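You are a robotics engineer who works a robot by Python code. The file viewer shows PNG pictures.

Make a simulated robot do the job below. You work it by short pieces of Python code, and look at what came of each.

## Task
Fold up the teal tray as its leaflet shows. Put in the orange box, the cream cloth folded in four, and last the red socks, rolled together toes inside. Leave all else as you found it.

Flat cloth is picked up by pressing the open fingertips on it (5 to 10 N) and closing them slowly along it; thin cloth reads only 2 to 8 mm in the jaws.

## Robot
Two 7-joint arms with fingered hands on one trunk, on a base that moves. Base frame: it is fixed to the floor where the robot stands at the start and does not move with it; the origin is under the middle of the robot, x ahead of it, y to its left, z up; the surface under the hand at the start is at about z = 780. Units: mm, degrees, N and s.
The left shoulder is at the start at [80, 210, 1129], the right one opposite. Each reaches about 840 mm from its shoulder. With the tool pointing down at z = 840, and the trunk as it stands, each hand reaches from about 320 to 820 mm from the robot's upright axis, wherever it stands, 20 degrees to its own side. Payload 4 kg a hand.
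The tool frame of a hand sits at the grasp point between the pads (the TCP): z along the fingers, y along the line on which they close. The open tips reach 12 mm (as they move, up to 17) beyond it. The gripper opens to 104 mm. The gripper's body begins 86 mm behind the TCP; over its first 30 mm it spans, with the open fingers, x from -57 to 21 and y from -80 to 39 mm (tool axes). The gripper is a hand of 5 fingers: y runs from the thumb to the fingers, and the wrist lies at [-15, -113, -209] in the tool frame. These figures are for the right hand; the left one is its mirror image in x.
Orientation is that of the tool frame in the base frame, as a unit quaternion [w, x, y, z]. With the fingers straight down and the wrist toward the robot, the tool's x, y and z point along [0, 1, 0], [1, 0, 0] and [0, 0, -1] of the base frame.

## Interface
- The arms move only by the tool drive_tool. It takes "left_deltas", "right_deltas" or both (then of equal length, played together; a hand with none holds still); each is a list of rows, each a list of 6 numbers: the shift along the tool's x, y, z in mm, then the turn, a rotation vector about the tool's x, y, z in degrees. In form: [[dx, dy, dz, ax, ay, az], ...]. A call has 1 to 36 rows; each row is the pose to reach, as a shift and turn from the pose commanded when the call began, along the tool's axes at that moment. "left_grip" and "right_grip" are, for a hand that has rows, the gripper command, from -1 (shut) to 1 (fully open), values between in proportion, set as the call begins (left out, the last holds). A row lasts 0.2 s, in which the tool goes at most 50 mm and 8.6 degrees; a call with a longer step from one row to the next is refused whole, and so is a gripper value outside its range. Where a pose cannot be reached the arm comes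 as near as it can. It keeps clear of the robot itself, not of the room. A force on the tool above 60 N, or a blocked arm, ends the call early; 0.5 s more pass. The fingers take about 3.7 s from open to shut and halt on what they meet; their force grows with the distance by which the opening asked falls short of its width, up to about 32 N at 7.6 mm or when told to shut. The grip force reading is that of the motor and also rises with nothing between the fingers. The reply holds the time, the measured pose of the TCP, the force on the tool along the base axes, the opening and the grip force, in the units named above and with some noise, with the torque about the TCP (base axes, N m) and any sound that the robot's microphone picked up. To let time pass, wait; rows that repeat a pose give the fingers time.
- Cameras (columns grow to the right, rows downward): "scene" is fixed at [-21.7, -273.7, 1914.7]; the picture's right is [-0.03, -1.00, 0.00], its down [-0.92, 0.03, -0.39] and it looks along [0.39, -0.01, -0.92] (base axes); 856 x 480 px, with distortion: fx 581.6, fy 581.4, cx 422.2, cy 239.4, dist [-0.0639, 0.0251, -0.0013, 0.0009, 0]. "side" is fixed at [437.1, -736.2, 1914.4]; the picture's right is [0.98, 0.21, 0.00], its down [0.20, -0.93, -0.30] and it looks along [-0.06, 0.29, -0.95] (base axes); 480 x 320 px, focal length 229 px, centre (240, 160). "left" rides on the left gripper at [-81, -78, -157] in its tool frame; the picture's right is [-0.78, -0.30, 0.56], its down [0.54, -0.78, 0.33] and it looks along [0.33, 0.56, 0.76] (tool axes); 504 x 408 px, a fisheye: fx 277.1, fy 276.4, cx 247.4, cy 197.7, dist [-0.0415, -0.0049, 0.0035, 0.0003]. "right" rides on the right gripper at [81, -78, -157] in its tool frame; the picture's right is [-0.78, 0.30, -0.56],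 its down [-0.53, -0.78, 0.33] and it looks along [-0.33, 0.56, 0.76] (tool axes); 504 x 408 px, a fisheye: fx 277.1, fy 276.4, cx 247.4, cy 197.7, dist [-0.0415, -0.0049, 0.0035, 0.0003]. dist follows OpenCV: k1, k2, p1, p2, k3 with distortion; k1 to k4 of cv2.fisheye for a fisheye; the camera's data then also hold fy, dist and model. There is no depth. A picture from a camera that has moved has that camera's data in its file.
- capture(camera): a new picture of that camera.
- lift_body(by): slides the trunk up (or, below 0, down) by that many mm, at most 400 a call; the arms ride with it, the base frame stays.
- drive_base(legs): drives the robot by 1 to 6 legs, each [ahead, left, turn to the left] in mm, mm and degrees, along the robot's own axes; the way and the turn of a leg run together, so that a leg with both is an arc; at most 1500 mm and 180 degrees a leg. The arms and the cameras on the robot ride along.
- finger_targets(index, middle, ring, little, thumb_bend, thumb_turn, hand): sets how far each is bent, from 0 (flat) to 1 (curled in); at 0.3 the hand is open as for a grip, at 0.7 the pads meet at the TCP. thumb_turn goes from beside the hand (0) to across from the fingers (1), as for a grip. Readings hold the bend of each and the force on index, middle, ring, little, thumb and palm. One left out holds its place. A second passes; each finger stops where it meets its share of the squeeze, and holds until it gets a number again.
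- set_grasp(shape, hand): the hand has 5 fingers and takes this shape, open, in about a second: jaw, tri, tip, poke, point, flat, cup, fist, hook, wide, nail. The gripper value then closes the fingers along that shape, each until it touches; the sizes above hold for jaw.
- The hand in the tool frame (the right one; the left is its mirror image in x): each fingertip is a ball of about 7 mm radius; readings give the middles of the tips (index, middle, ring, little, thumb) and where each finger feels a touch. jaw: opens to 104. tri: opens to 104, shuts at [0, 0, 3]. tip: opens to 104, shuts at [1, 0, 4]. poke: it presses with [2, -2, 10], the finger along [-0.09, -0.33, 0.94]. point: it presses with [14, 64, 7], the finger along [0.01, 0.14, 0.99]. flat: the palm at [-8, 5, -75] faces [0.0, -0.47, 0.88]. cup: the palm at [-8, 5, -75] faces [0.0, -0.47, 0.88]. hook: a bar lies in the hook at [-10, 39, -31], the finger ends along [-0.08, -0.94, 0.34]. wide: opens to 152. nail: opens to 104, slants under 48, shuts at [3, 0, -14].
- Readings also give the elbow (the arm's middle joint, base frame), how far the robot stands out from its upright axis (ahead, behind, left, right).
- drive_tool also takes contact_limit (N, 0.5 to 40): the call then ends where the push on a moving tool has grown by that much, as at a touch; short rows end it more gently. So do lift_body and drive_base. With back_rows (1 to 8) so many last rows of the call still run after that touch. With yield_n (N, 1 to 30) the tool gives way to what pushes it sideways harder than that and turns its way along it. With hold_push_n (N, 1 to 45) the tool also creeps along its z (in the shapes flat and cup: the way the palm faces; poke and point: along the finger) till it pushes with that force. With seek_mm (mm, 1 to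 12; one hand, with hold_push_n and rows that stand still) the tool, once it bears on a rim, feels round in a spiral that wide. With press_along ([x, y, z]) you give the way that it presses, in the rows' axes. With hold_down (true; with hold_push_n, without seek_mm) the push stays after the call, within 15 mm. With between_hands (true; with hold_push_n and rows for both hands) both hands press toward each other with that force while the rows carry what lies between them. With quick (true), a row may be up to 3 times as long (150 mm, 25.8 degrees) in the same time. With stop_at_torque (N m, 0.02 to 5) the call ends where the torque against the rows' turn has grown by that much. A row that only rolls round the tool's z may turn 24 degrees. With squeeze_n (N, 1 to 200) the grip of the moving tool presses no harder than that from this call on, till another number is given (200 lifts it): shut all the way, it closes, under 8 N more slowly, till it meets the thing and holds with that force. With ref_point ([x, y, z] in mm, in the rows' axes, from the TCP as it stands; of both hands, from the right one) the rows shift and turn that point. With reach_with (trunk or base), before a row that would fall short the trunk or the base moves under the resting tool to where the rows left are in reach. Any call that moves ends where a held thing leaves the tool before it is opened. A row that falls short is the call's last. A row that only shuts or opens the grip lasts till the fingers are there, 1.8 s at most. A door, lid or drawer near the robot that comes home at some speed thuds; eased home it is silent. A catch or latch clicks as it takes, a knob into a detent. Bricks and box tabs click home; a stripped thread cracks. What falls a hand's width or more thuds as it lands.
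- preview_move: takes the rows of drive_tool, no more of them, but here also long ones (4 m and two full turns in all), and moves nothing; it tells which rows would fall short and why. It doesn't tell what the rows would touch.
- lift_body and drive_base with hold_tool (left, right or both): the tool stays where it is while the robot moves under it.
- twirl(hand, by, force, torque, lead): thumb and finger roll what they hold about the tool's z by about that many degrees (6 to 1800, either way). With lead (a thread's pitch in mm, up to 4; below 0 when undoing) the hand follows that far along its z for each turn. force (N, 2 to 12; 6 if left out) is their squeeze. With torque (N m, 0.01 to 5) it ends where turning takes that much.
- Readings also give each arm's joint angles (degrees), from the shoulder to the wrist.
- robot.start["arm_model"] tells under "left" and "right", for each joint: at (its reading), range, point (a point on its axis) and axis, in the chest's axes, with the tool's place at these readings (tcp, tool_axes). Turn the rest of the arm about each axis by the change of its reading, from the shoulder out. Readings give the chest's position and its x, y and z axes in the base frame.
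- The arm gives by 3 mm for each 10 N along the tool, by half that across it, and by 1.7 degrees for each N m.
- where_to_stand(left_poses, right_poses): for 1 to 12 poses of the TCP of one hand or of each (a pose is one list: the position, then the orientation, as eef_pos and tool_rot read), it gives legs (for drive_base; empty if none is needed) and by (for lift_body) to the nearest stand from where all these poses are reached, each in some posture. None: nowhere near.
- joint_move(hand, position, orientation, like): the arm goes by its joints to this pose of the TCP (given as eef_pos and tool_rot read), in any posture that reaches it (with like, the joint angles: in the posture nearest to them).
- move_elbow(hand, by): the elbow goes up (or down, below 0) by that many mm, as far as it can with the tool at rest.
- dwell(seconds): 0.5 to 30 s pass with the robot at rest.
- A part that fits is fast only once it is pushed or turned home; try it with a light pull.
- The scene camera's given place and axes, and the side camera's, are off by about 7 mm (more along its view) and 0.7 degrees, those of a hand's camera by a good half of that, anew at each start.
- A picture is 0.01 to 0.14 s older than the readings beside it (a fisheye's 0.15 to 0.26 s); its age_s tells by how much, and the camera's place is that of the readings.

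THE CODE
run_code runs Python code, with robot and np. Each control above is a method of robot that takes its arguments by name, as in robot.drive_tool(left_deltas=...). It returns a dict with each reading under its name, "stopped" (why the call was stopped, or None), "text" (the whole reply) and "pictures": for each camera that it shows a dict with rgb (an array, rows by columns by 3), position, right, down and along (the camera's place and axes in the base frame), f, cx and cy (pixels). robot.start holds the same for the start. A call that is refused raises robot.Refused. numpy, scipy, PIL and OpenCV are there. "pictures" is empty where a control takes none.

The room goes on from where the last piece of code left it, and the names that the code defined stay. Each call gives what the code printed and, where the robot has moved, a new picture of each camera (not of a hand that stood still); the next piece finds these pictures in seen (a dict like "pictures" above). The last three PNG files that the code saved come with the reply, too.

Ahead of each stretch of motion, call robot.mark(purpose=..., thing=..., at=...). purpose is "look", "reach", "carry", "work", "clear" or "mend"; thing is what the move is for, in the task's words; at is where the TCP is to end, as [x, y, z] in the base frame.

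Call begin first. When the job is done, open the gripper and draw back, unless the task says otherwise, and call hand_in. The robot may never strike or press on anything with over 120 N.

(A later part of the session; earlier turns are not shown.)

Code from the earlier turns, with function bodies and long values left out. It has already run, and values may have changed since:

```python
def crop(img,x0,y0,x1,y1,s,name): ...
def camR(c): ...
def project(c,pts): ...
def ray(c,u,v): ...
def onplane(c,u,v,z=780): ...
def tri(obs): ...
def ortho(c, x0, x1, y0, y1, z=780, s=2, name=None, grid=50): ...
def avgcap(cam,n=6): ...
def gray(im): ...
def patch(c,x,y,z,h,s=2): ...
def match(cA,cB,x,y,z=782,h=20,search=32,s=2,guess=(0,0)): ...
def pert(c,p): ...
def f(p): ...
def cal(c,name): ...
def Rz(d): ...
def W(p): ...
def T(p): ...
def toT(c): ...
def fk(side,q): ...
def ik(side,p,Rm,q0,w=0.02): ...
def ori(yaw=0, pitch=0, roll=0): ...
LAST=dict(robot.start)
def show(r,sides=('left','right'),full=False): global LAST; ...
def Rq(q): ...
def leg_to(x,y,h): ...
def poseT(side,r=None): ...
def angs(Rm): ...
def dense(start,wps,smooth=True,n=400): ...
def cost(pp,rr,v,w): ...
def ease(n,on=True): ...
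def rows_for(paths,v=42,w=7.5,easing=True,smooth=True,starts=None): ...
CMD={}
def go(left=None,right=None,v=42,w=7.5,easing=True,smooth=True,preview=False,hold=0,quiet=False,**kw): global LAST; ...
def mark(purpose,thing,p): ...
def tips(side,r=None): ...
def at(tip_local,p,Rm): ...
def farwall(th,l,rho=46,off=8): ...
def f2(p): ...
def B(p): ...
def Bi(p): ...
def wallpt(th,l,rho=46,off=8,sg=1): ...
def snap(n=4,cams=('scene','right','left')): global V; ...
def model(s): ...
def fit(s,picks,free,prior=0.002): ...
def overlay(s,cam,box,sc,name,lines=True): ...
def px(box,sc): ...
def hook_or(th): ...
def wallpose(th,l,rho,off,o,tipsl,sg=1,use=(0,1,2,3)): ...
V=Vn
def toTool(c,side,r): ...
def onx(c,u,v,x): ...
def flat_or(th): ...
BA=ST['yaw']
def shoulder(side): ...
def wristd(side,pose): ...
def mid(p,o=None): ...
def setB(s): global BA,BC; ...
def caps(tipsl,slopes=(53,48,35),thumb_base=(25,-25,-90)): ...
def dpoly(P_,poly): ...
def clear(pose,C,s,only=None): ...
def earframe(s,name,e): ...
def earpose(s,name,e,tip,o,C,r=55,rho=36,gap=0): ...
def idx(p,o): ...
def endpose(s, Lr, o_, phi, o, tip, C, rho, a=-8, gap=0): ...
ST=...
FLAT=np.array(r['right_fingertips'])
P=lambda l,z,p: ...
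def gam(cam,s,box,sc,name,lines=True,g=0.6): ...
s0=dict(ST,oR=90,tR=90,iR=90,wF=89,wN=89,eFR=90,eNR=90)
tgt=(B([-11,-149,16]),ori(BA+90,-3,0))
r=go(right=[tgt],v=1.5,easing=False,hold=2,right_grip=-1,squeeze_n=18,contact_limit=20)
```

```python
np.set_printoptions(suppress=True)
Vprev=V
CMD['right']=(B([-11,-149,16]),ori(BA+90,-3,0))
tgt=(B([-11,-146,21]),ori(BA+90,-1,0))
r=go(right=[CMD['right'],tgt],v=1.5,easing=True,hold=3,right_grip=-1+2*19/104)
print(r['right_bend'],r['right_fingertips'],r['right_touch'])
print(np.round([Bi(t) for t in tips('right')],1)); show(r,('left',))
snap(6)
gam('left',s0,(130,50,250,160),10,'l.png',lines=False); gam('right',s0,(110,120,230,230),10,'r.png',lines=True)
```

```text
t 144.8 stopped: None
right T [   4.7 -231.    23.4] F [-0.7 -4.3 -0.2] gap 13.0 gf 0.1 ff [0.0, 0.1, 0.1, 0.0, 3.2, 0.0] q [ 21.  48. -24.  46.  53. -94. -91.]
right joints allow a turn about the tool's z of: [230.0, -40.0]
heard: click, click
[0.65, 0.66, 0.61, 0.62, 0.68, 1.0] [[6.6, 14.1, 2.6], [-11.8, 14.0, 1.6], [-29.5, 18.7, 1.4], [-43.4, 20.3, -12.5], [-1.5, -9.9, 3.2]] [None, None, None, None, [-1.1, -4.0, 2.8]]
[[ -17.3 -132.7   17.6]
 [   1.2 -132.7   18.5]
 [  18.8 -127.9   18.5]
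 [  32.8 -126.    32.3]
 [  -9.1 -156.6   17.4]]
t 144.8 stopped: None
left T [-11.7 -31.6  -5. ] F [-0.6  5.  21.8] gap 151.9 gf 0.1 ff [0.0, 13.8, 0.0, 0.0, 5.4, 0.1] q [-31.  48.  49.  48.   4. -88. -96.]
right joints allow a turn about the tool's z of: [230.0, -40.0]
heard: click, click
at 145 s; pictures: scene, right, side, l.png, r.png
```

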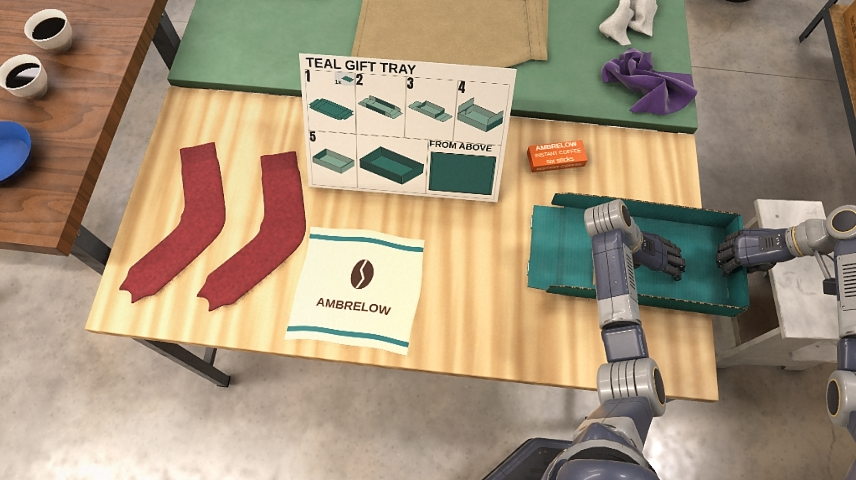

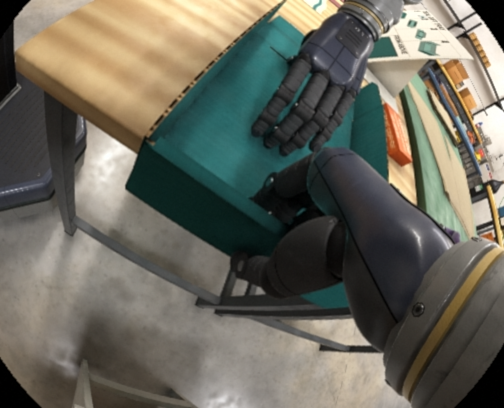

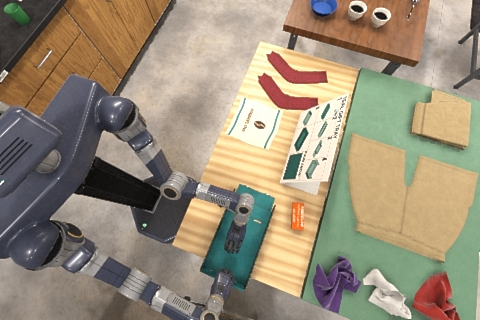

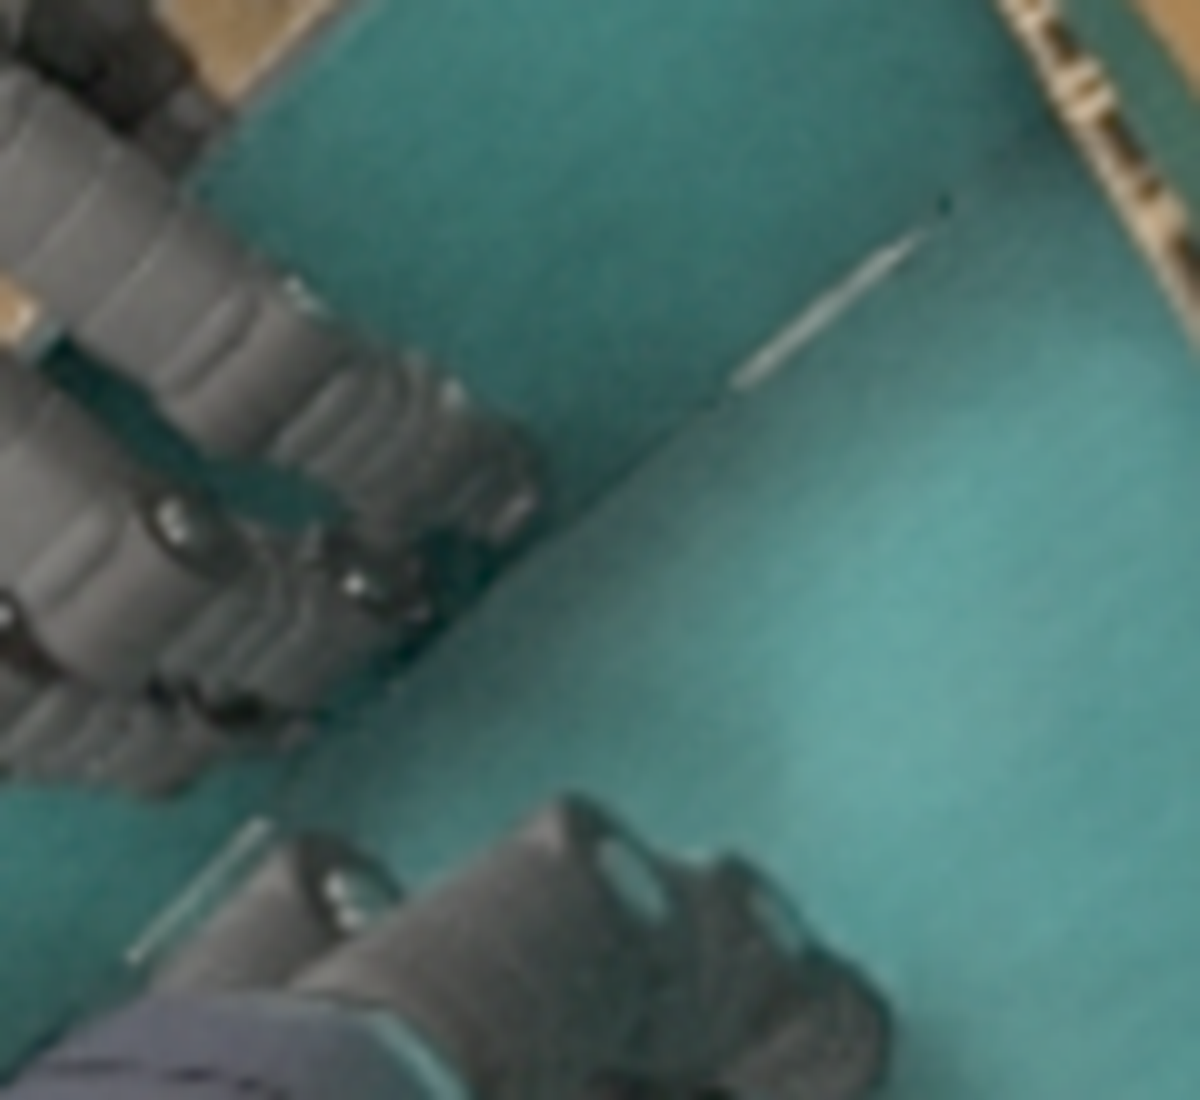

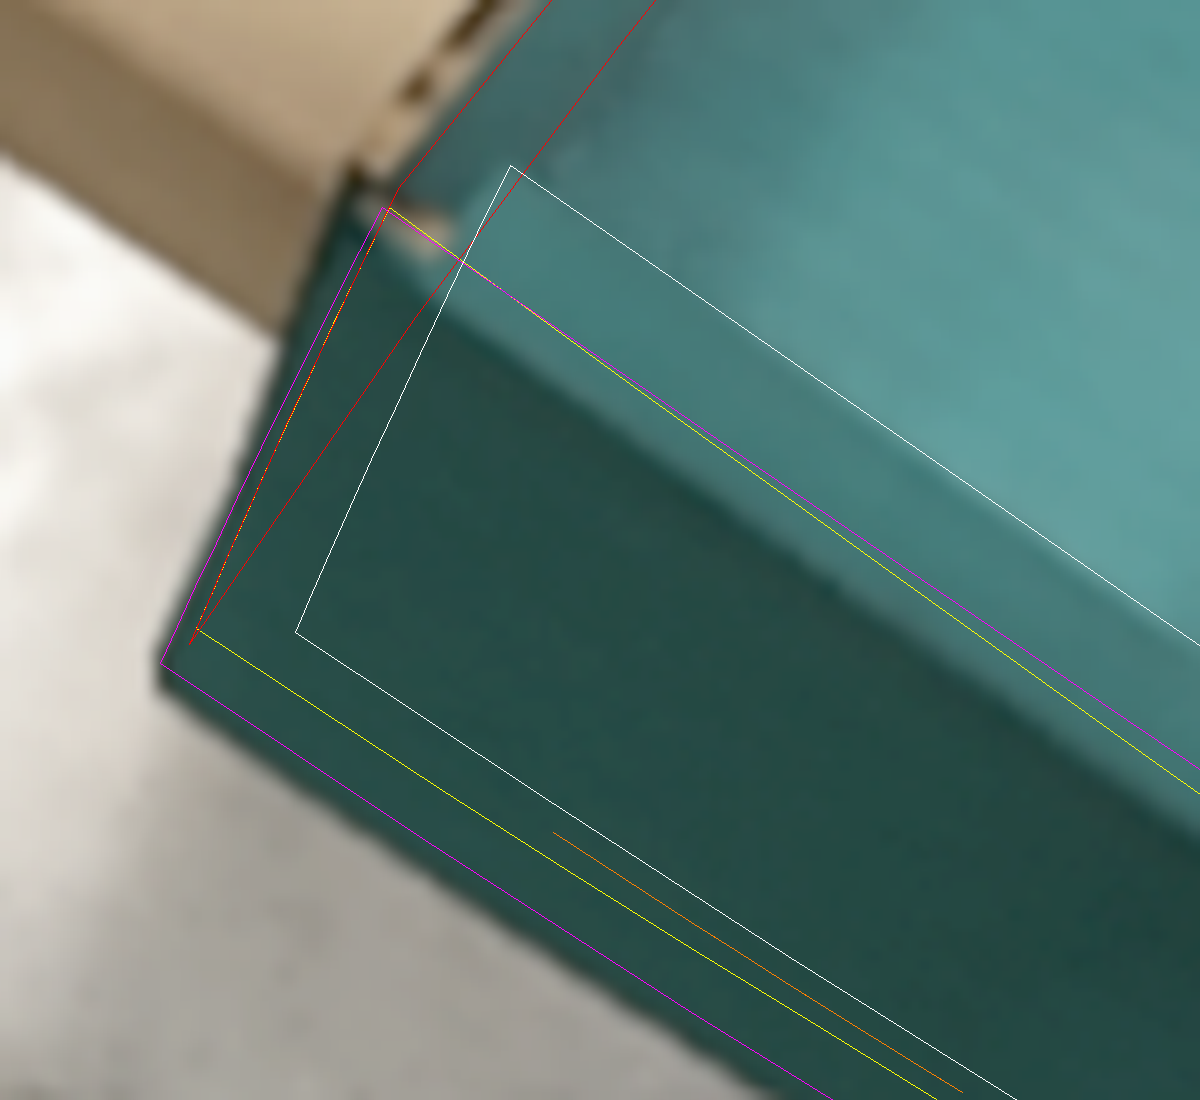

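```python
ST.update(oR=90,tR=90,iR=90,eFR=90,eNR=90,wF=86,wN=86)
FLATL=np.array(FLAT)*[-1,1,1]
FCL=caps(FLATL,thumb_base=(-25,-25,-90))
def earplan(name,spec,s=None):
    out=[]
    for e,yaw,pit,roll,ti,r_,rho,gap in spec:
        o=ori(BA+yaw,pit,roll); P_=earpose(s or ST,name,e,FLATL[ti],o,FCL,r=r_,rho=rho,gap=gap)
        c=clear(P_,FCL,dict(s or ST,**{name:e}),['wF','wN','eFL','eNL','oL','iL'])
        print(e,'tip',np.round(Bi(P_[0]+P_[1]@FLATL[ti])),'wd',round(wristd('left',P_)),{k:v for k,v in c.items() if v[0]<20})
        out.append(P_)
    return out
NE=earplan('eNL',[(0,-20,-14,0,1,60,38,14),(5,-22,-14,0,1,60,38,0),(35,-42,-14,0,1,58,38,0),(65,-60,-14,0,1,58,38,0),(95,-76,-14,0,1,58,38,0),(125,-90,-14,0,0,55,40,0),(148,-98,-14,0,0,55,40,0),(164,-102,-14,0,0,55,40,0)])
print()
FE=earplan('eFL',[(0,-55,-20,0,0,70,38,12),(5,-55,-20,0,0,70,38,0),(35,-52,-18,0,0,68,38,0),(65,-48,-16,0,0,66,38,0),(95,-45,-14,0,0,66,38,0),(125,-42,-14,0,0,66,40,0),(148,-40,-14,0,0,68,40,0),(164,-38,-14,0,0,70,40,0)],dict(ST,eNL=85))
```

```text
0 tip [-126.  205.   36.] wd 263 {'eNL': (14.0, 1)}
5 tip [-106.  205.   38.] wd 281 {'eNL': (-0.0, 1)}
35 tip [-77. 197.  40.] wd 338 {'eNL': (-0.0, 1)}
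65 tip [-55. 176.  41.] wd 396 {'eNL': (-0.0, 1)}
95 tip [-46. 147.  42.] wd 443 {'eNL': (0.0, 1)}
125 tip [-55. 120.  43.] wd 491 {'eNL': (0.0, 0), 'wN': (14.1, 4)}
148 tip [-69. 102.  42.] wd 498 {'eNL': (0.0, 0), 'wN': (8.2, 4)}
164 tip [-82.  94.  41.] wd 496 {'eNL': (0.0, 0), 'wN': (7.9, 4)}

0 tip [149. 215.  35.] wd 617 {'eFL': (9.7, 4)}
5 tip [111. 216.  37.] wd 580 {'eFL': (-0.1, 0)}
35 tip [ 73. 206.  40.] wd 532 {'eFL': (-0.3, 0)}
65 tip [ 48. 180.  42.] wd 492 {'eFL': (-0.0, 0)}
95 tip [ 38. 147.  43.] wd 470 {'eFL': (0.0, 0), 'eNL': (17.8, 4)}
125 tip [ 43. 118.  44.] wd 468 {'eFL': (-0.4, 1)}
148 tip [50. 99. 44.] wd 472 {'eFL': (-0.3, 1), 'wF': (18.2, 2)}
164 tip [60. 85. 43.] wd 480 {'eFL': (-0.4, 1), 'wF': (9.3, 2)}
at 145 s; pictures: none, as the robot has not moved
```

```python
for yaw,pit in[(-30,-22),(-40,-22),(-45,-20),(-40,-28),(-50,-24)]:
    o=ori(BA+yaw,pit,0)
    for a_,z_ in[(124,40),(120,42)]:
        P_=at(FLATL[0],B([a_,212,z_]),o); P2=at(FLATL[0],B([a_,212,85]),o)
        print(yaw,pit,a_,z_,round(wristd('left',P_)),round(wristd('left',P2)),clear(P_,FCL,ST,['eFL','wF']),np.round(Bi(P_[0]+P_[1]@FLATL[4])),np.round(Bi(P_[0]+P_[1]@FLATL[1])))
```

```text
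-30 -22 124 40 550 542 {'eFL': (4.0, 0), 'wF': (47.9, 4)} [ 82. 193.  80.] [145. 226.  34.]
-30 -22 120 42 546 538 {'eFL': (1.1, 0), 'wF': (50.3, 4)} [ 78. 193.  82.] [141. 226.  36.]
-40 -22 124 40 567 559 {'eFL': (4.5, 0), 'wF': (55.5, 4)} [ 80. 200.  80.] [147. 222.  34.]
-40 -22 120 42 562 555 {'eFL': (1.5, 0), 'wF': (57.8, 4)} [ 76. 200.  82.] [143. 222.  36.]
-45 -20 124 40 571 563 {'eFL': (4.3, 0), 'wF': (60.3, 4)} [ 78. 205.  79.] [148. 220.  35.]
-45 -20 120 42 567 559 {'eFL': (1.4, 0), 'wF': (61.3, 0)} [ 74. 205.  81.] [144. 220.  37.]
-40 -28 124 40 583 576 {'eFL': (6.2, 0), 'wF': (52.6, 4)} [ 83. 197.  82.] [146. 223.  33.]
-40 -28 120 42 579 572 {'eFL': (2.7, 0), 'wF': (54.9, 4)} [ 79. 197.  84.] [142. 223.  35.]
-50 -24 124 40 589 582 {'eFL': (5.6, 0), 'wF': (61.9, 4)} [ 79. 207.  80.] [148. 218.  34.]
-50 -24 120 42 585 578 {'eFL': (2.3, 0), 'wF': (61.3, 0)} [ 75. 207.  82.] [144. 218.  36.]
at 145 s; pictures: none, as the robot has not moved
```

```python
oW=ori(BA+90,0.5,0)
Rp=[(B([-11,-146,55]),ori(BA+90,0,0)),(B([-11,-125,72]),oW),(B([-10,-60,72]),oW),(B([-10,-42,50]),oW),(B([-10,-42,8]),oW)]
pl_,Rl_=poseT('left')
Lend=(NE[0][0]+[0,0,60],NE[0][1])
Lp=[(pl_+[0,0,50],Rl_),(pl_+[-5,25,95],ori(-85,-2)),(pl_+[-70,130,118],ori(-55,-8)),Lend]
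rows=rows_for({'left':Lp,'right':Rp},42,7.5,True,True,CMD)
for a,b in zip(rows['left_deltas'],rows['right_deltas']):
    print(np.round(Bi(pl_+Rl_@np.array(a[:3]))),np.round(Bi(CMD['right'][0]+CMD['right'][1]@np.array(b[:3]))))
print(robot.preview_move(**rows)['text'])
```

```text
[-31.  52.  10.] [ -11. -146.   29.]
[-31.  52.  43.] [ -11. -146.   43.]
[-34.  69.  79.] [ -11. -144.   60.]
[-42.  94.  94.] [ -11. -131.   71.]
[-56. 121. 102.] [ -11. -114.   72.]
[-74. 149. 107.] [-11. -96.  72.]
[-93. 172. 110.] [-10. -79.  72.]
[-113.  188.  110.] [-10. -62.  72.]
[-136.  202.  110.] [-10. -48.  63.]
[-162.  214.  109.] [-10. -42.  47.]
[-190.  223.  108.] [-10. -42.  30.]
[-214.  228.  106.] [-10. -42.  16.]
[-228.  230.  105.] [-10. -42.   8.]
every row is in reach
left fingertips at the last pose, as now bent (base frame): [[295.0, -583.0, 878.0], [303.0, -568.0, 876.0], [312.0, -554.0, 881.0], [321.0, -539.0, 902.0], [157.0, -500.0, 924.0]]
right fingertips at the last pose, as now bent (base frame): [[393.0, -824.0, 788.0], [410.0, -827.0, 789.0], [429.0, -825.0, 790.0], [443.0, -826.0, 803.0], [397.0, -849.0, 788.0]]
at 145 s; pictures: scene, side
```

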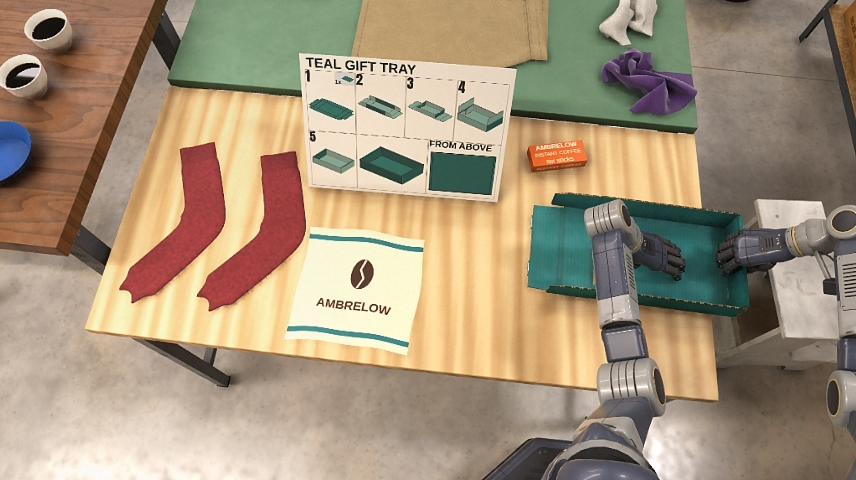

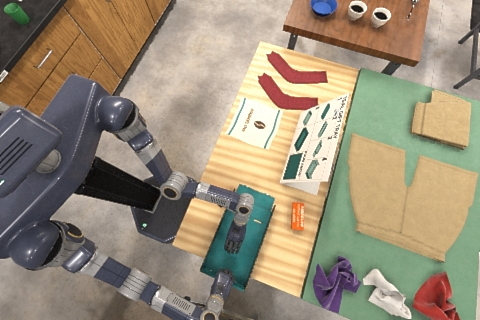

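```python
oW=ori(BA+90,1.5,0)
Rp=[(B([-11,-146,55]),ori(BA+90,0,0)),(B([-11,-125,72]),oW),(B([-10,-60,72]),oW),(B([-10,-42,50]),oW),(B([-10,-42,1]),oW)]
mark('reach','teal tray: hold its base, near left ear',Rp[-1][0])
r=robot.set_grasp(shape='wide',hand='right'); LAST=r
r=go(left=Lp,right=Rp)
CMD.pop('left',None)
r=robot.set_grasp(shape='flat',hand='left'); LAST=r
mark('work','teal tray: hold its base down',B([-10,-42,-8]))
r=robot.drive_tool(right_deltas=[[0]*6]*6,hold_push_n=22,hold_down=True); CMD.pop('right',None); show(r)
print(r['left_fingertips'],r['right_fingertips']); print(np.round([Bi(t) for t in tips('right')],1))
snap(3)
bs2=(500,170,780,340)
overlay(ST,'scene',bs2,5,'s.png'); overlay(ST,'left',(0,0,504,408),2.5,'l.png')
```

```text
t 149.5 stopped: None
left T [-205.9  147.8  105. ] F [-0.4  0.1  2.5] gap 151.9 gf 0.1 ff [0.0, 0.0, 0.1, 0.1, 0.0, 0.0] q [ -66.   18.   73.  126.   -8. -112.  -35.]
right T [   7.2 -126.5    4. ] F [-2.4  1.2  1.4] gap 151.7 gf 0.1 ff [0.0, 0.0, 0.0, 0.1, 0.1, 0.0] q [ 10.  46. -23.  46.  55. -85. -85.]
left joints allow a turn about the tool's z of: [10.0, -220.0]
right joints allow a turn about the tool's z of: [200.0, -30.0]
t 152.1 stopped: None
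left T [-206.9  148.1  104.9] F [1.  0.6 3.8] gap 0.0 gf 0.1 ff [0.1, 0.0, 0.1, 0.0, 0.0, 0.0] q [ -66.   18.   73.  126.   -8. -111.  -35.]
right T [   9.6 -125.9   -6.2] F [-1.5 -1.9 22. ] gap 151.9 gf 0.1 ff [0.1, 8.1, 0.0, 0.0, 13.6, 0.0] q [  9.  46. -23.  43.  54. -83. -86.]
right joints allow a turn about the tool's z of: [200.0, -30.0]
[[-12.0, 94.5, -21.8], [10.7, 106.3, -18.7], [32.3, 98.3, -24.5], [55.0, 76.8, -37.5], [-40.4, 56.9, -47.0]] [[5.9, 83.0, -15.1], [-9.9, 83.9, -13.5], [-27.0, 82.7, -16.2], [-46.5, 78.0, -37.7], [1.9, -85.1, -15.8]]
[[ -13.9   41.3    7.2]
 [   2.    42.2    5.8]
 [  19.    41.     8.5]
 [  38.4   36.    30.1]
 [  -9.5 -126.8    5.2]]
at 152 s; pictures: scene, right, left, side, s.png, l.png
```

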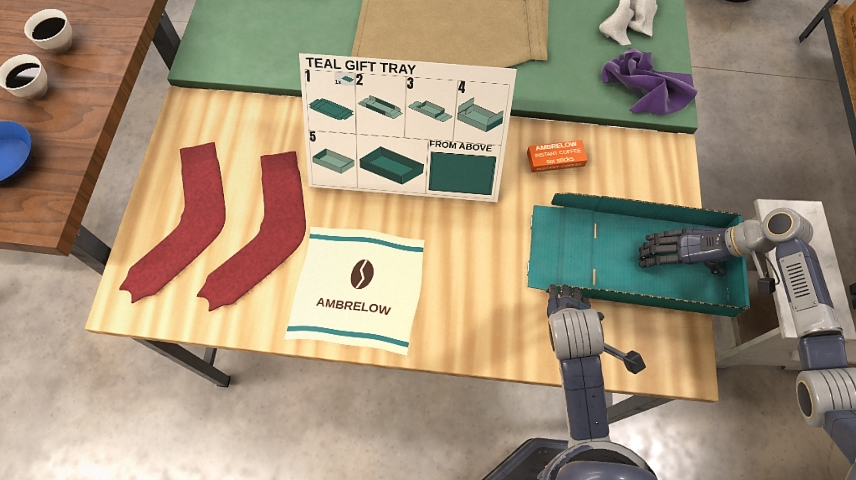

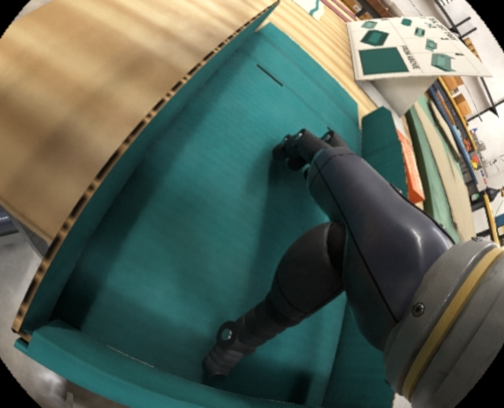

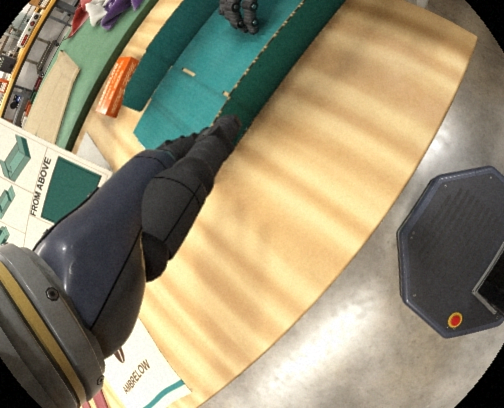

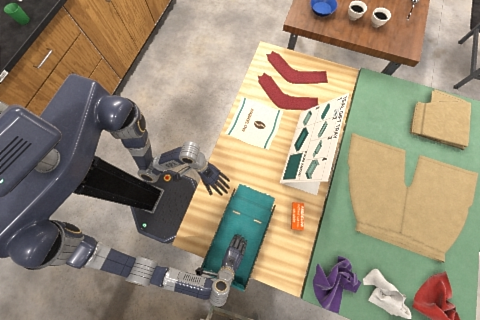

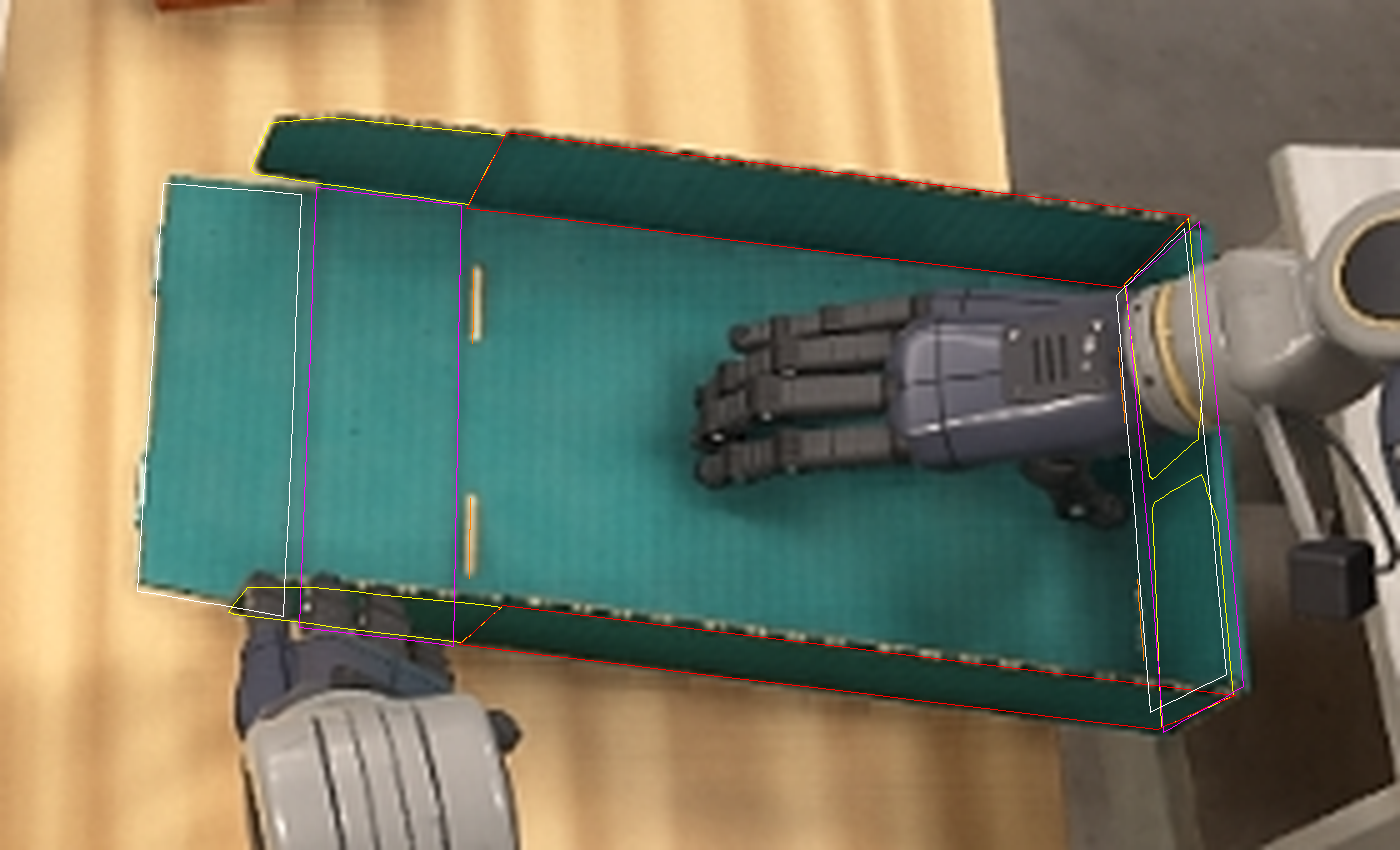

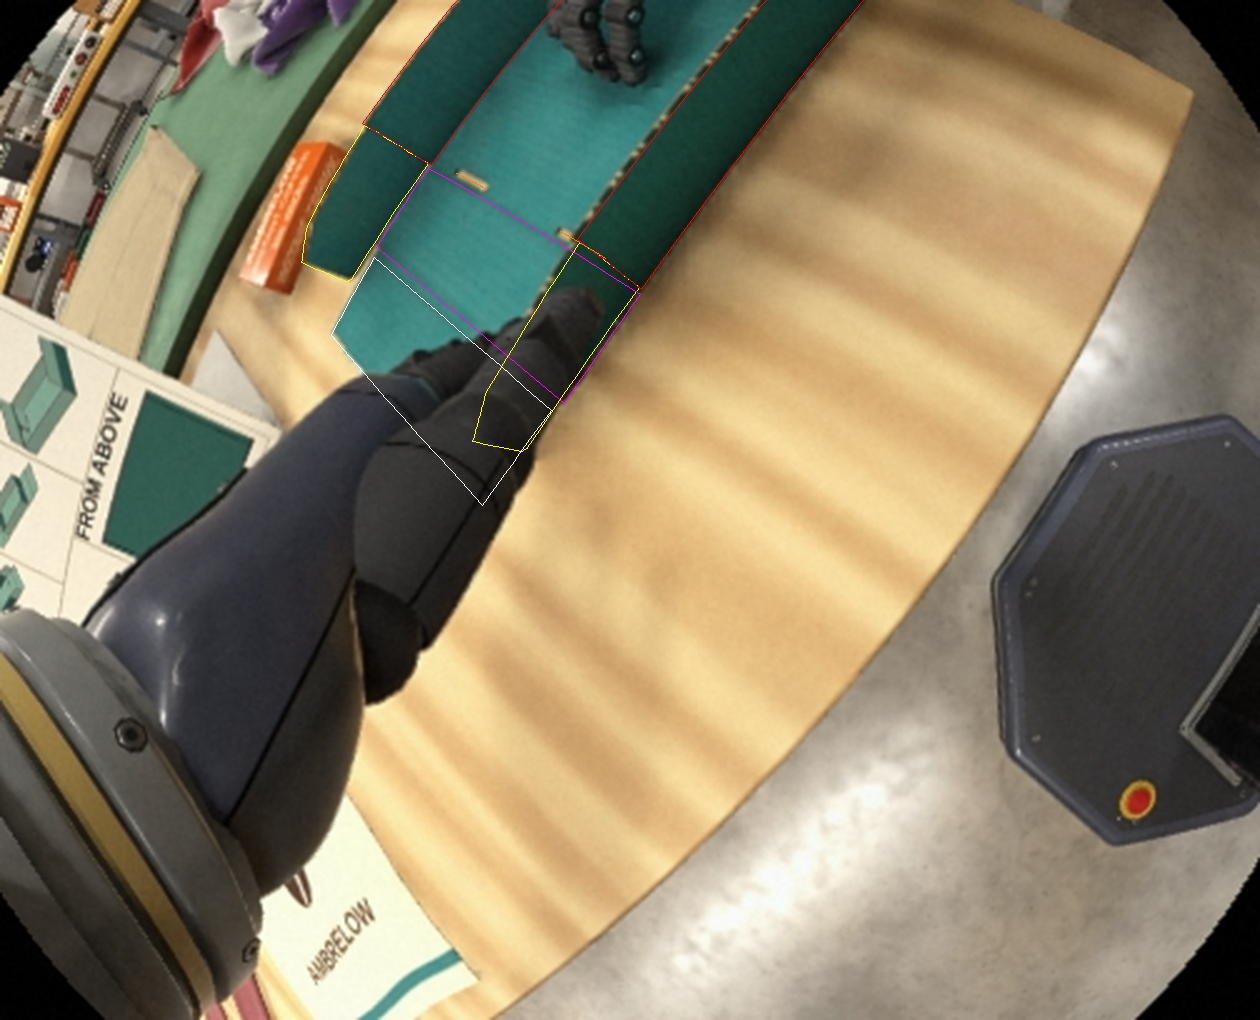

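```python
FLATL=np.array(LAST['left_fingertips']); print(FLATL)
FCL=caps(FLATL,thumb_base=(-25,-25,-90))
NE=earplan('eNL',[(0,-22,-14,0,1,60,38,16),(5,-26,-14,0,1,60,38,0),(35,-42,-14,0,1,58,38,0),(65,-58,-14,0,1,58,38,0),(95,-74,-14,0,1,58,38,0),(125,-88,-14,0,0,55,40,0),(148,-96,-14,0,0,55,40,0),(165,-101,-14,0,0,55,40,0)])
r=go(left=NE,v=30,w=7,preview=True)
```

```text
[[-12.   94.5 -21.8]
 [ 10.7 106.3 -18.7]
 [ 32.3  98.3 -24.5]
 [ 55.   76.8 -37.5]
 [-40.4  56.9 -47. ]]
0 tip [-130.  205.   36.] wd 262 {'eNL': (15.8, 2)}
5 tip [-108.  206.   38.] wd 285 {'eNL': (-0.3, 2)}
35 tip [-77. 197.  40.] wd 339 {'eNL': (-0.0, 1)}
65 tip [-55. 176.  41.] wd 393 {'eNL': (-0.0, 1)}
95 tip [-46. 147.  42.] wd 440 {'eNL': (0.0, 1)}
125 tip [-55. 120.  43.] wd 490 {'eNL': (0.0, 0), 'wN': (18.2, 4)}
148 tip [-69. 102.  42.] wd 497 {'eNL': (0.0, 0), 'wN': (10.1, 4)}
165 tip [-83.  94.  41.] wd 497 {'eNL': (0.0, 0), 'wN': (4.7, 4)}
16 rows; every row is in reach
left fingertips at the last pose, as now bent (base frame): [[348.0, -693.0, 824.0], [366.0, -711.0, 818.0], [388.0, -712.0, 825.0], [416.0, -703.0, 843.0], [331.0, -655.0, 858.0]]
at 152 s; pictures: scene, side
```

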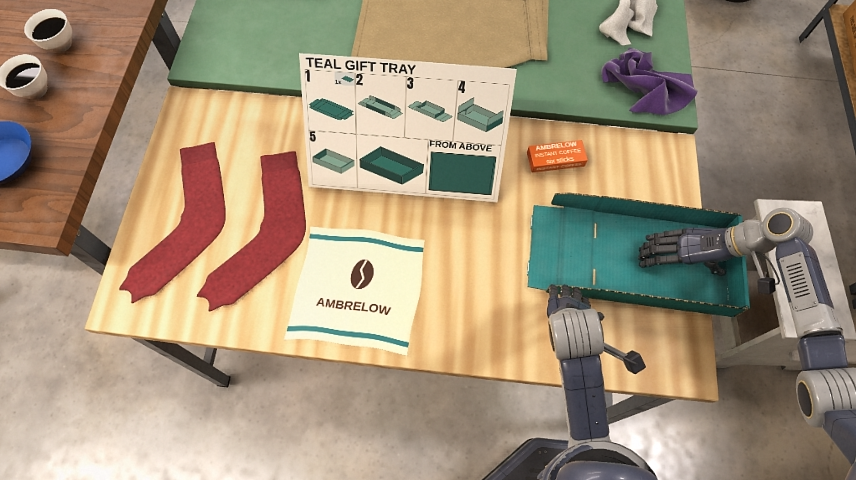

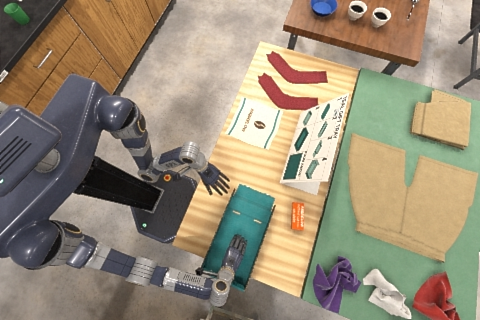

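```python
mark('work','teal tray: near left ear',NE[-1][0])
r=go(left=NE,v=28,w=6.5,hold=3)
print(np.round([Bi(t) for t in tips('left')],1), r['left_touch']); show(r,('right',))
snap(3)
s0=dict(ST,eNL=165)
overlay(s0,'scene',bs2,5,'s.png'); overlay(s0,'right',(150,0,400,200),5,'r.png')
```

```text
t 157.6 stopped: None
left T [-30.4 103.5  45.4] F [0.9 1.2 3.3] gap 0.0 gf 0.0 ff [0.5, 0.0, 0.1, 0.0, 0.0, 0.0] q [ -23.   48.   41.   61.   -8. -109. -109.]
left joints allow a turn about the tool's z of: [90.0, -250.0]
[[ -82.3   90.3   43.8]
 [ -61.4   79.2   36.5]
 [ -38.6   81.5   41.4]
 [ -13.5   94.7   59.8]
 [-103.4  129.1   74.4]] [[-16.5, 105.2, -24.5], None, None, None, None]
t 157.6 stopped: None
right T [   8.6 -125.2   -6.1] F [-4.9  0.7 21.4] gap 151.9 gf 0.2 ff [0.1, 9.0, 0.0, 0.0, 12.2, 0.0] q [ 10.  46. -23.  44.  55. -83. -86.]
left joints allow a turn about the tool's z of: [90.0, -250.0]
at 158 s; pictures: scene, left, side, s.png, r.png
```

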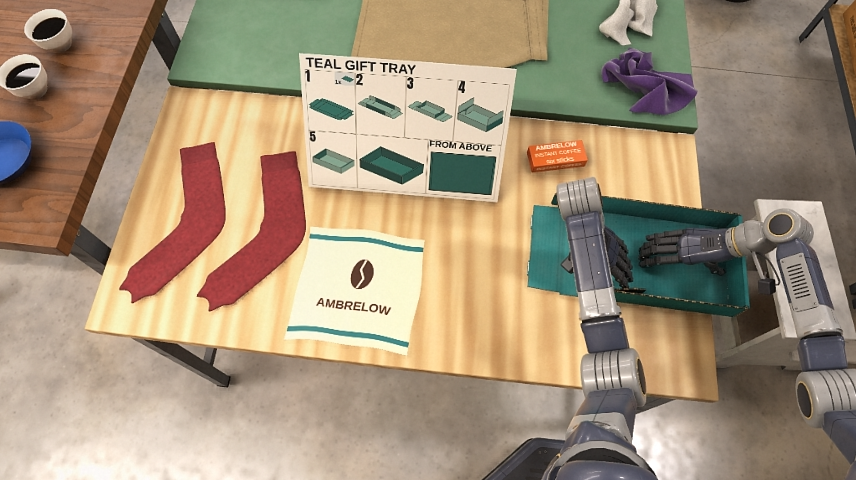

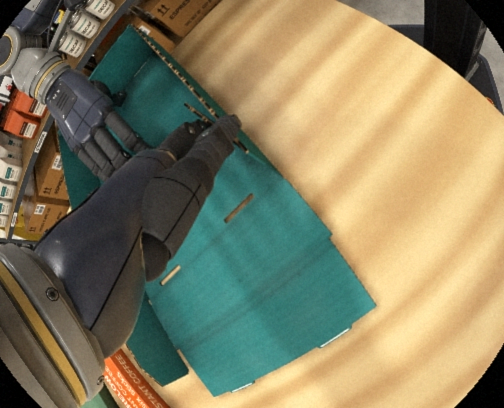

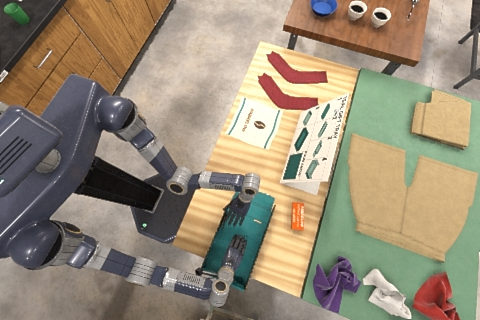

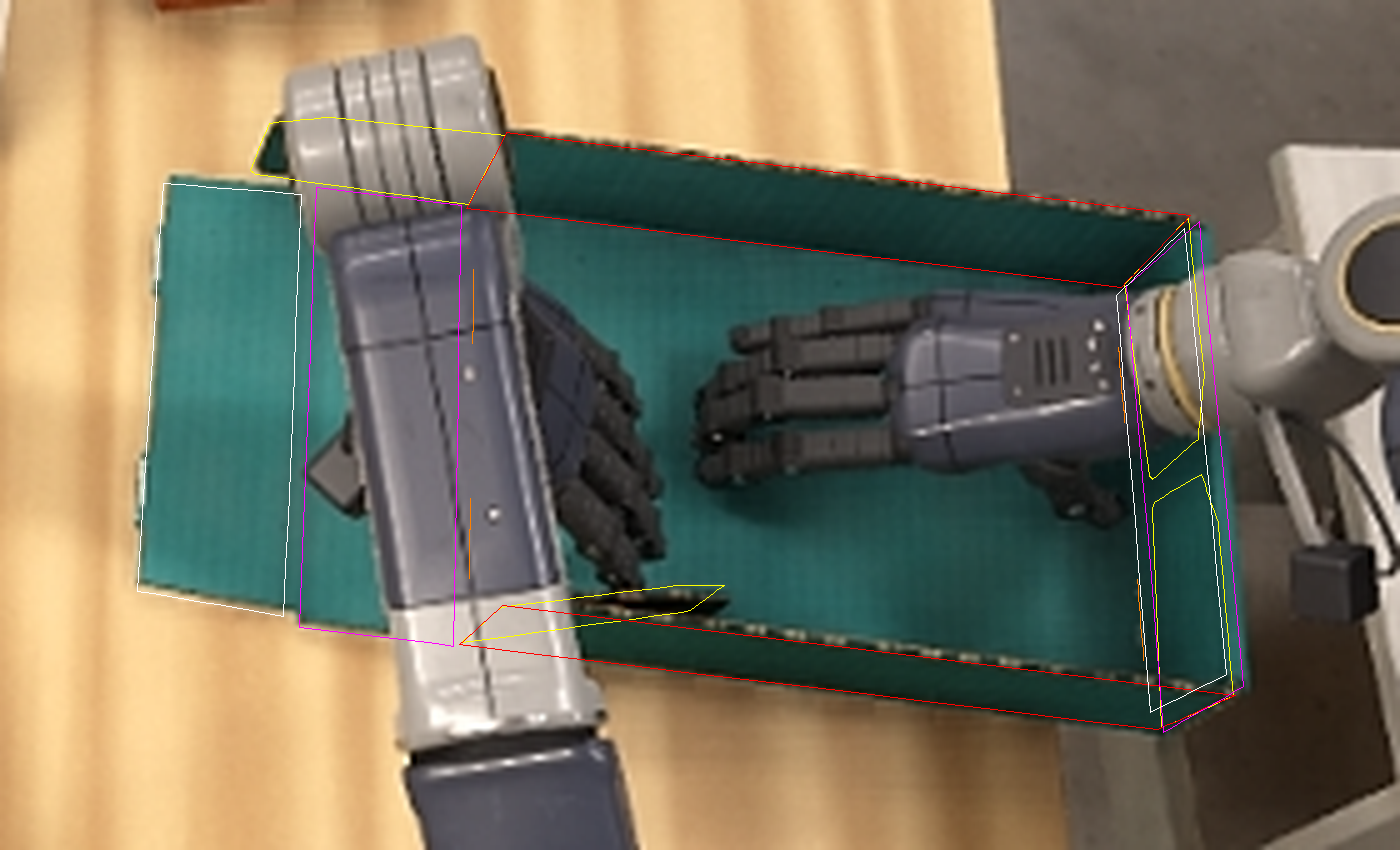

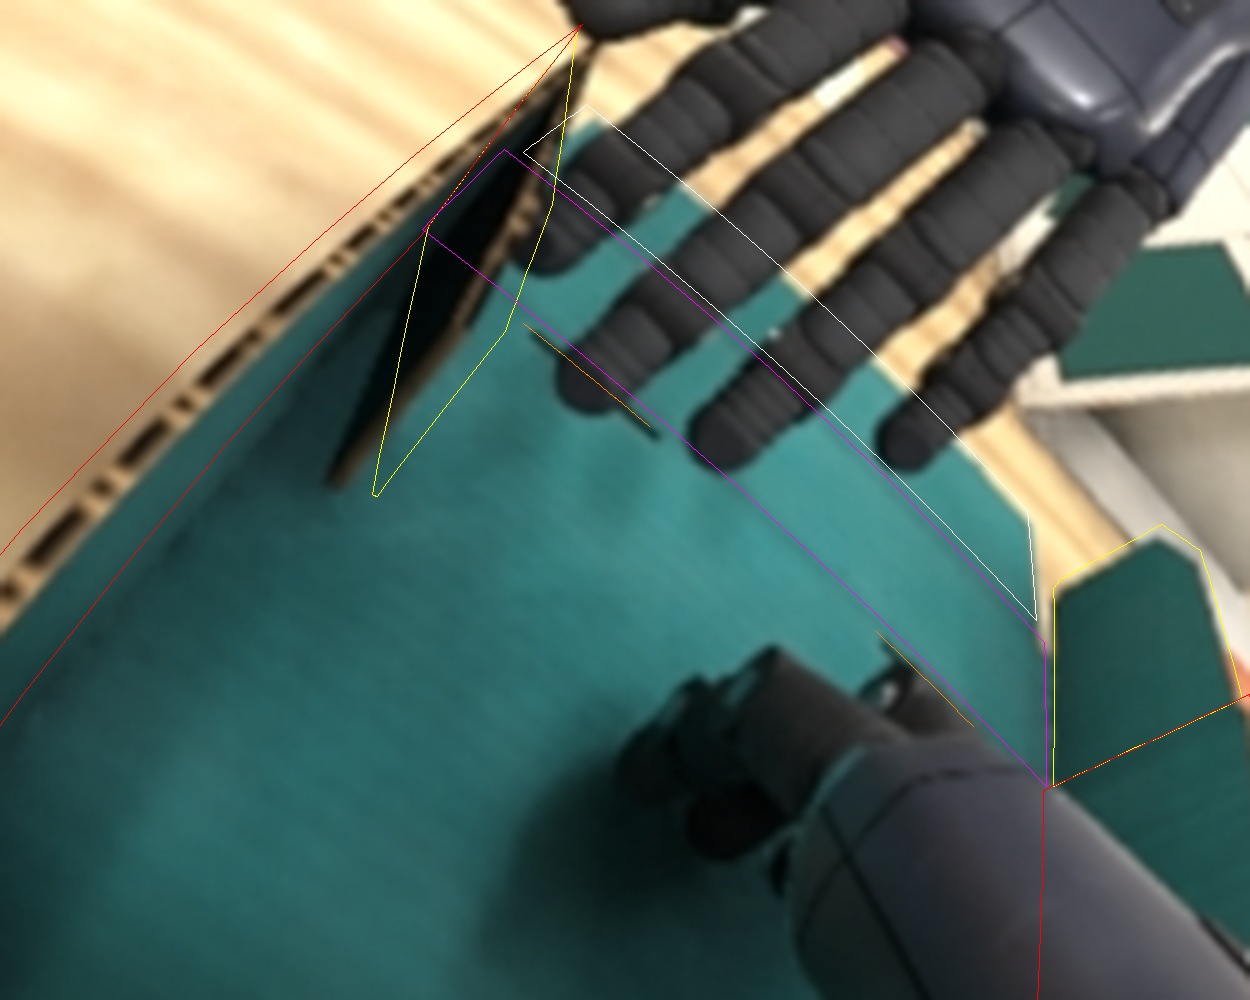

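```python
FLATL=np.array(LAST['left_fingertips']); print(FLATL)
FCL=caps(FLATL,thumb_base=(-25,-25,-90))
def li(p,yaw,pit,roll=0): return at(FLATL[0],B(p),ori(BA+yaw,pit,roll))
def lm(p,yaw,pit,roll=0): return at(FLATL[1],B(p),ori(BA+yaw,pit,roll))
sN=dict(ST,eNL=88)
TR=[li([-55,120,48],-90,-14),li([-40,152,60],-78,-15),li([5,182,86],-62,-17),li([85,206,90],-44,-20),li([126,212,78],-36,-22),li([128,212,42],-35,-22)]
for P_ in TR: print(round(wristd('left',P_)),{k:v for k,v in clear(P_,FCL,sN,['wF','wN','eFL','eNL']).items() if v[0]<25})
FE=earplan('eFL',[(6,-37,-22,0,0,68,39,0),(35,-42,-20,0,0,68,38,0),(65,-45,-17,0,0,66,38,0),(95,-45,-15,0,0,66,38,0),(125,-44,-14,0,0,66,40,0),(148,-44,-14,0,0,66,41,0),(167,-44,-14,0,0,66,42,0)],sN)
r=go(left=TR+FE,v=30,w=7,preview=True)
```

```text
[[-11.7  97.4 -25.8]
 [ 10.9 105.9 -20.5]
 [ 32.9  98.4 -23.8]
 [ 55.   76.8 -37.5]
 [-39.8  56.8 -47. ]]
494 {'eNL': (10.2, 0), 'wN': (21.4, 4)}
475 {'eNL': (-5.6, 1)}
475 {}
519 {'eFL': (18.9, 1)}
551 {'eFL': (21.6, 0)}
558 {'eFL': (8.7, 0)}
6 tip [111. 214.  38.] wd 546 {'eFL': (-0.4, 0)}
35 tip [ 74. 207.  40.] wd 514 {'eFL': (-0.3, 0)}
65 tip [ 48. 180.  42.] wd 486 {'eFL': (-0.0, 0)}
95 tip [ 38. 147.  43.] wd 471 {'eFL': (0.0, 0), 'eNL': (13.4, 4)}
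125 tip [ 45. 115.  44.] wd 472 {'eFL': (-0.3, 1)}
148 tip [53. 99. 44.] wd 481 {'eFL': (-0.4, 1), 'wF': (12.2, 2)}
167 tip [59. 88. 45.] wd 488 {'eFL': (0.0, 2), 'wF': (5.1, 3)}
19 rows; every row is in reach
left fingertips at the last pose, as now bent (base frame): [[487.0, -721.0, 827.0], [510.0, -713.0, 819.0], [523.0, -695.0, 825.0], [530.0, -667.0, 843.0], [444.0, -711.0, 858.0]]
at 158 s; pictures: scene, side
```

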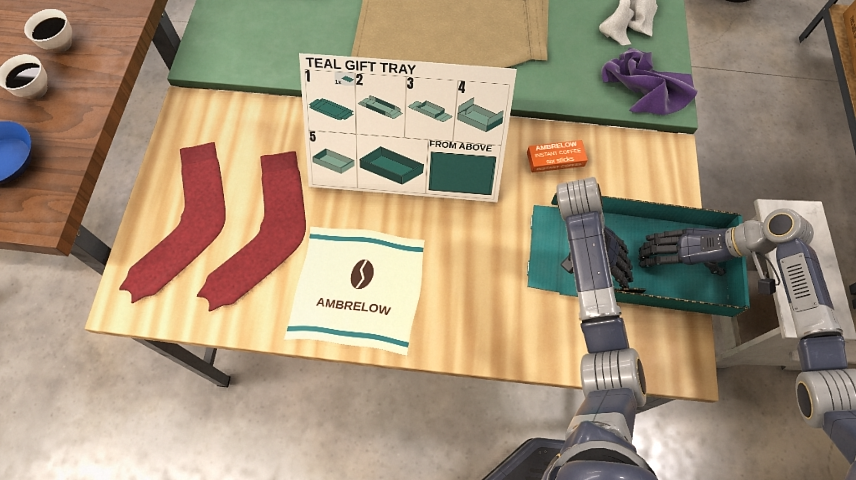

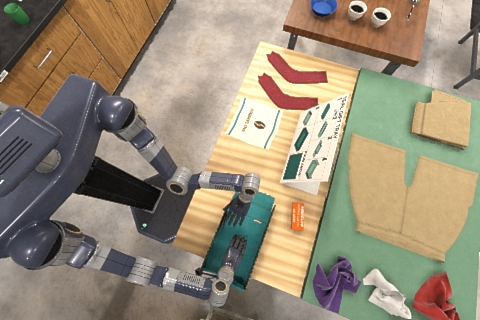

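```python
mark('reach','teal tray: far left ear',TR[-1][0])
r=go(left=TR,v=34,w=7)
print(np.round([Bi(t) for t in tips('left')],1), r['left_finger forces'])
if r['stopped'] is None and max(r['left_finger forces'])<0.6:
    mark('work','teal tray: far left ear',FE[-1][0])
    r=go(left=FE,v=26,w=6.5,hold=3)
    print(np.round([Bi(t) for t in tips('left')],1), r['left_touch'])
show(r,('right',))
snap(3)
s0=dict(ST,eNL=88,eFL=167)
overlay(s0,'scene',bs2,5,'s.png'); overlay(s0,'right',(150,0,400,200),5,'r.png');overlay(s0,'left',(100,50,400,350),4,'l.png')
```

```text
t 160.5 stopped: None
left T [ 77.  193.9  56.9] F [-0.1 -0.3  6.8] gap 0.0 gf 0.1 ff [0.1, 0.0, 0.1, 0.0, 0.1, 0.0] q [ -8.  63.  43.  37. -26. -82. -53.]
left joints allow a turn about the tool's z of: [20.0, -100.0]
[[125.6 215.5  37.6]
 [146.5 227.6  33.1]
 [154.5 248.9  38.9]
 [155.  275.6  59.7]
 [ 88.3 206.6  76.2]] [0.1, 0.0, 0.1, 0.0, 0.1, 0.0]
t 163.2 stopped: None
left T [16.9 82.  45.9] F [0.9 1.1 0.3] gap 0.0 gf 0.1 ff [0.0, 0.0, 1.3, 0.1, 0.0, 0.0] q [-31.  49.  50.  64. -16. -87. -58.]
left joints allow a turn about the tool's z of: [60.0, -130.0]
[[ 59.2  89.7  43.4]
 [ 80.3  99.2  35.8]
 [ 90.4 120.9  40.7]
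 [ 94.1 148.2  60.1]
 [ 16.2  91.7  74.6]] [None, None, [37.5, 104.3, -22.0], None, None]
t 163.2 stopped: None
right T [   8.6 -124.9   -6.1] F [-5.1  1.4 21.2] gap 151.9 gf 0.0 ff [0.0, 9.3, 0.0, 0.0, 11.9, 0.0] q [ 10.  46. -23.  44.  55. -83. -86.]
left joints allow a turn about the tool's z of: [60.0, -130.0]
at 163 s; pictures: scene, left, side, s.png, r.png, l.png
```

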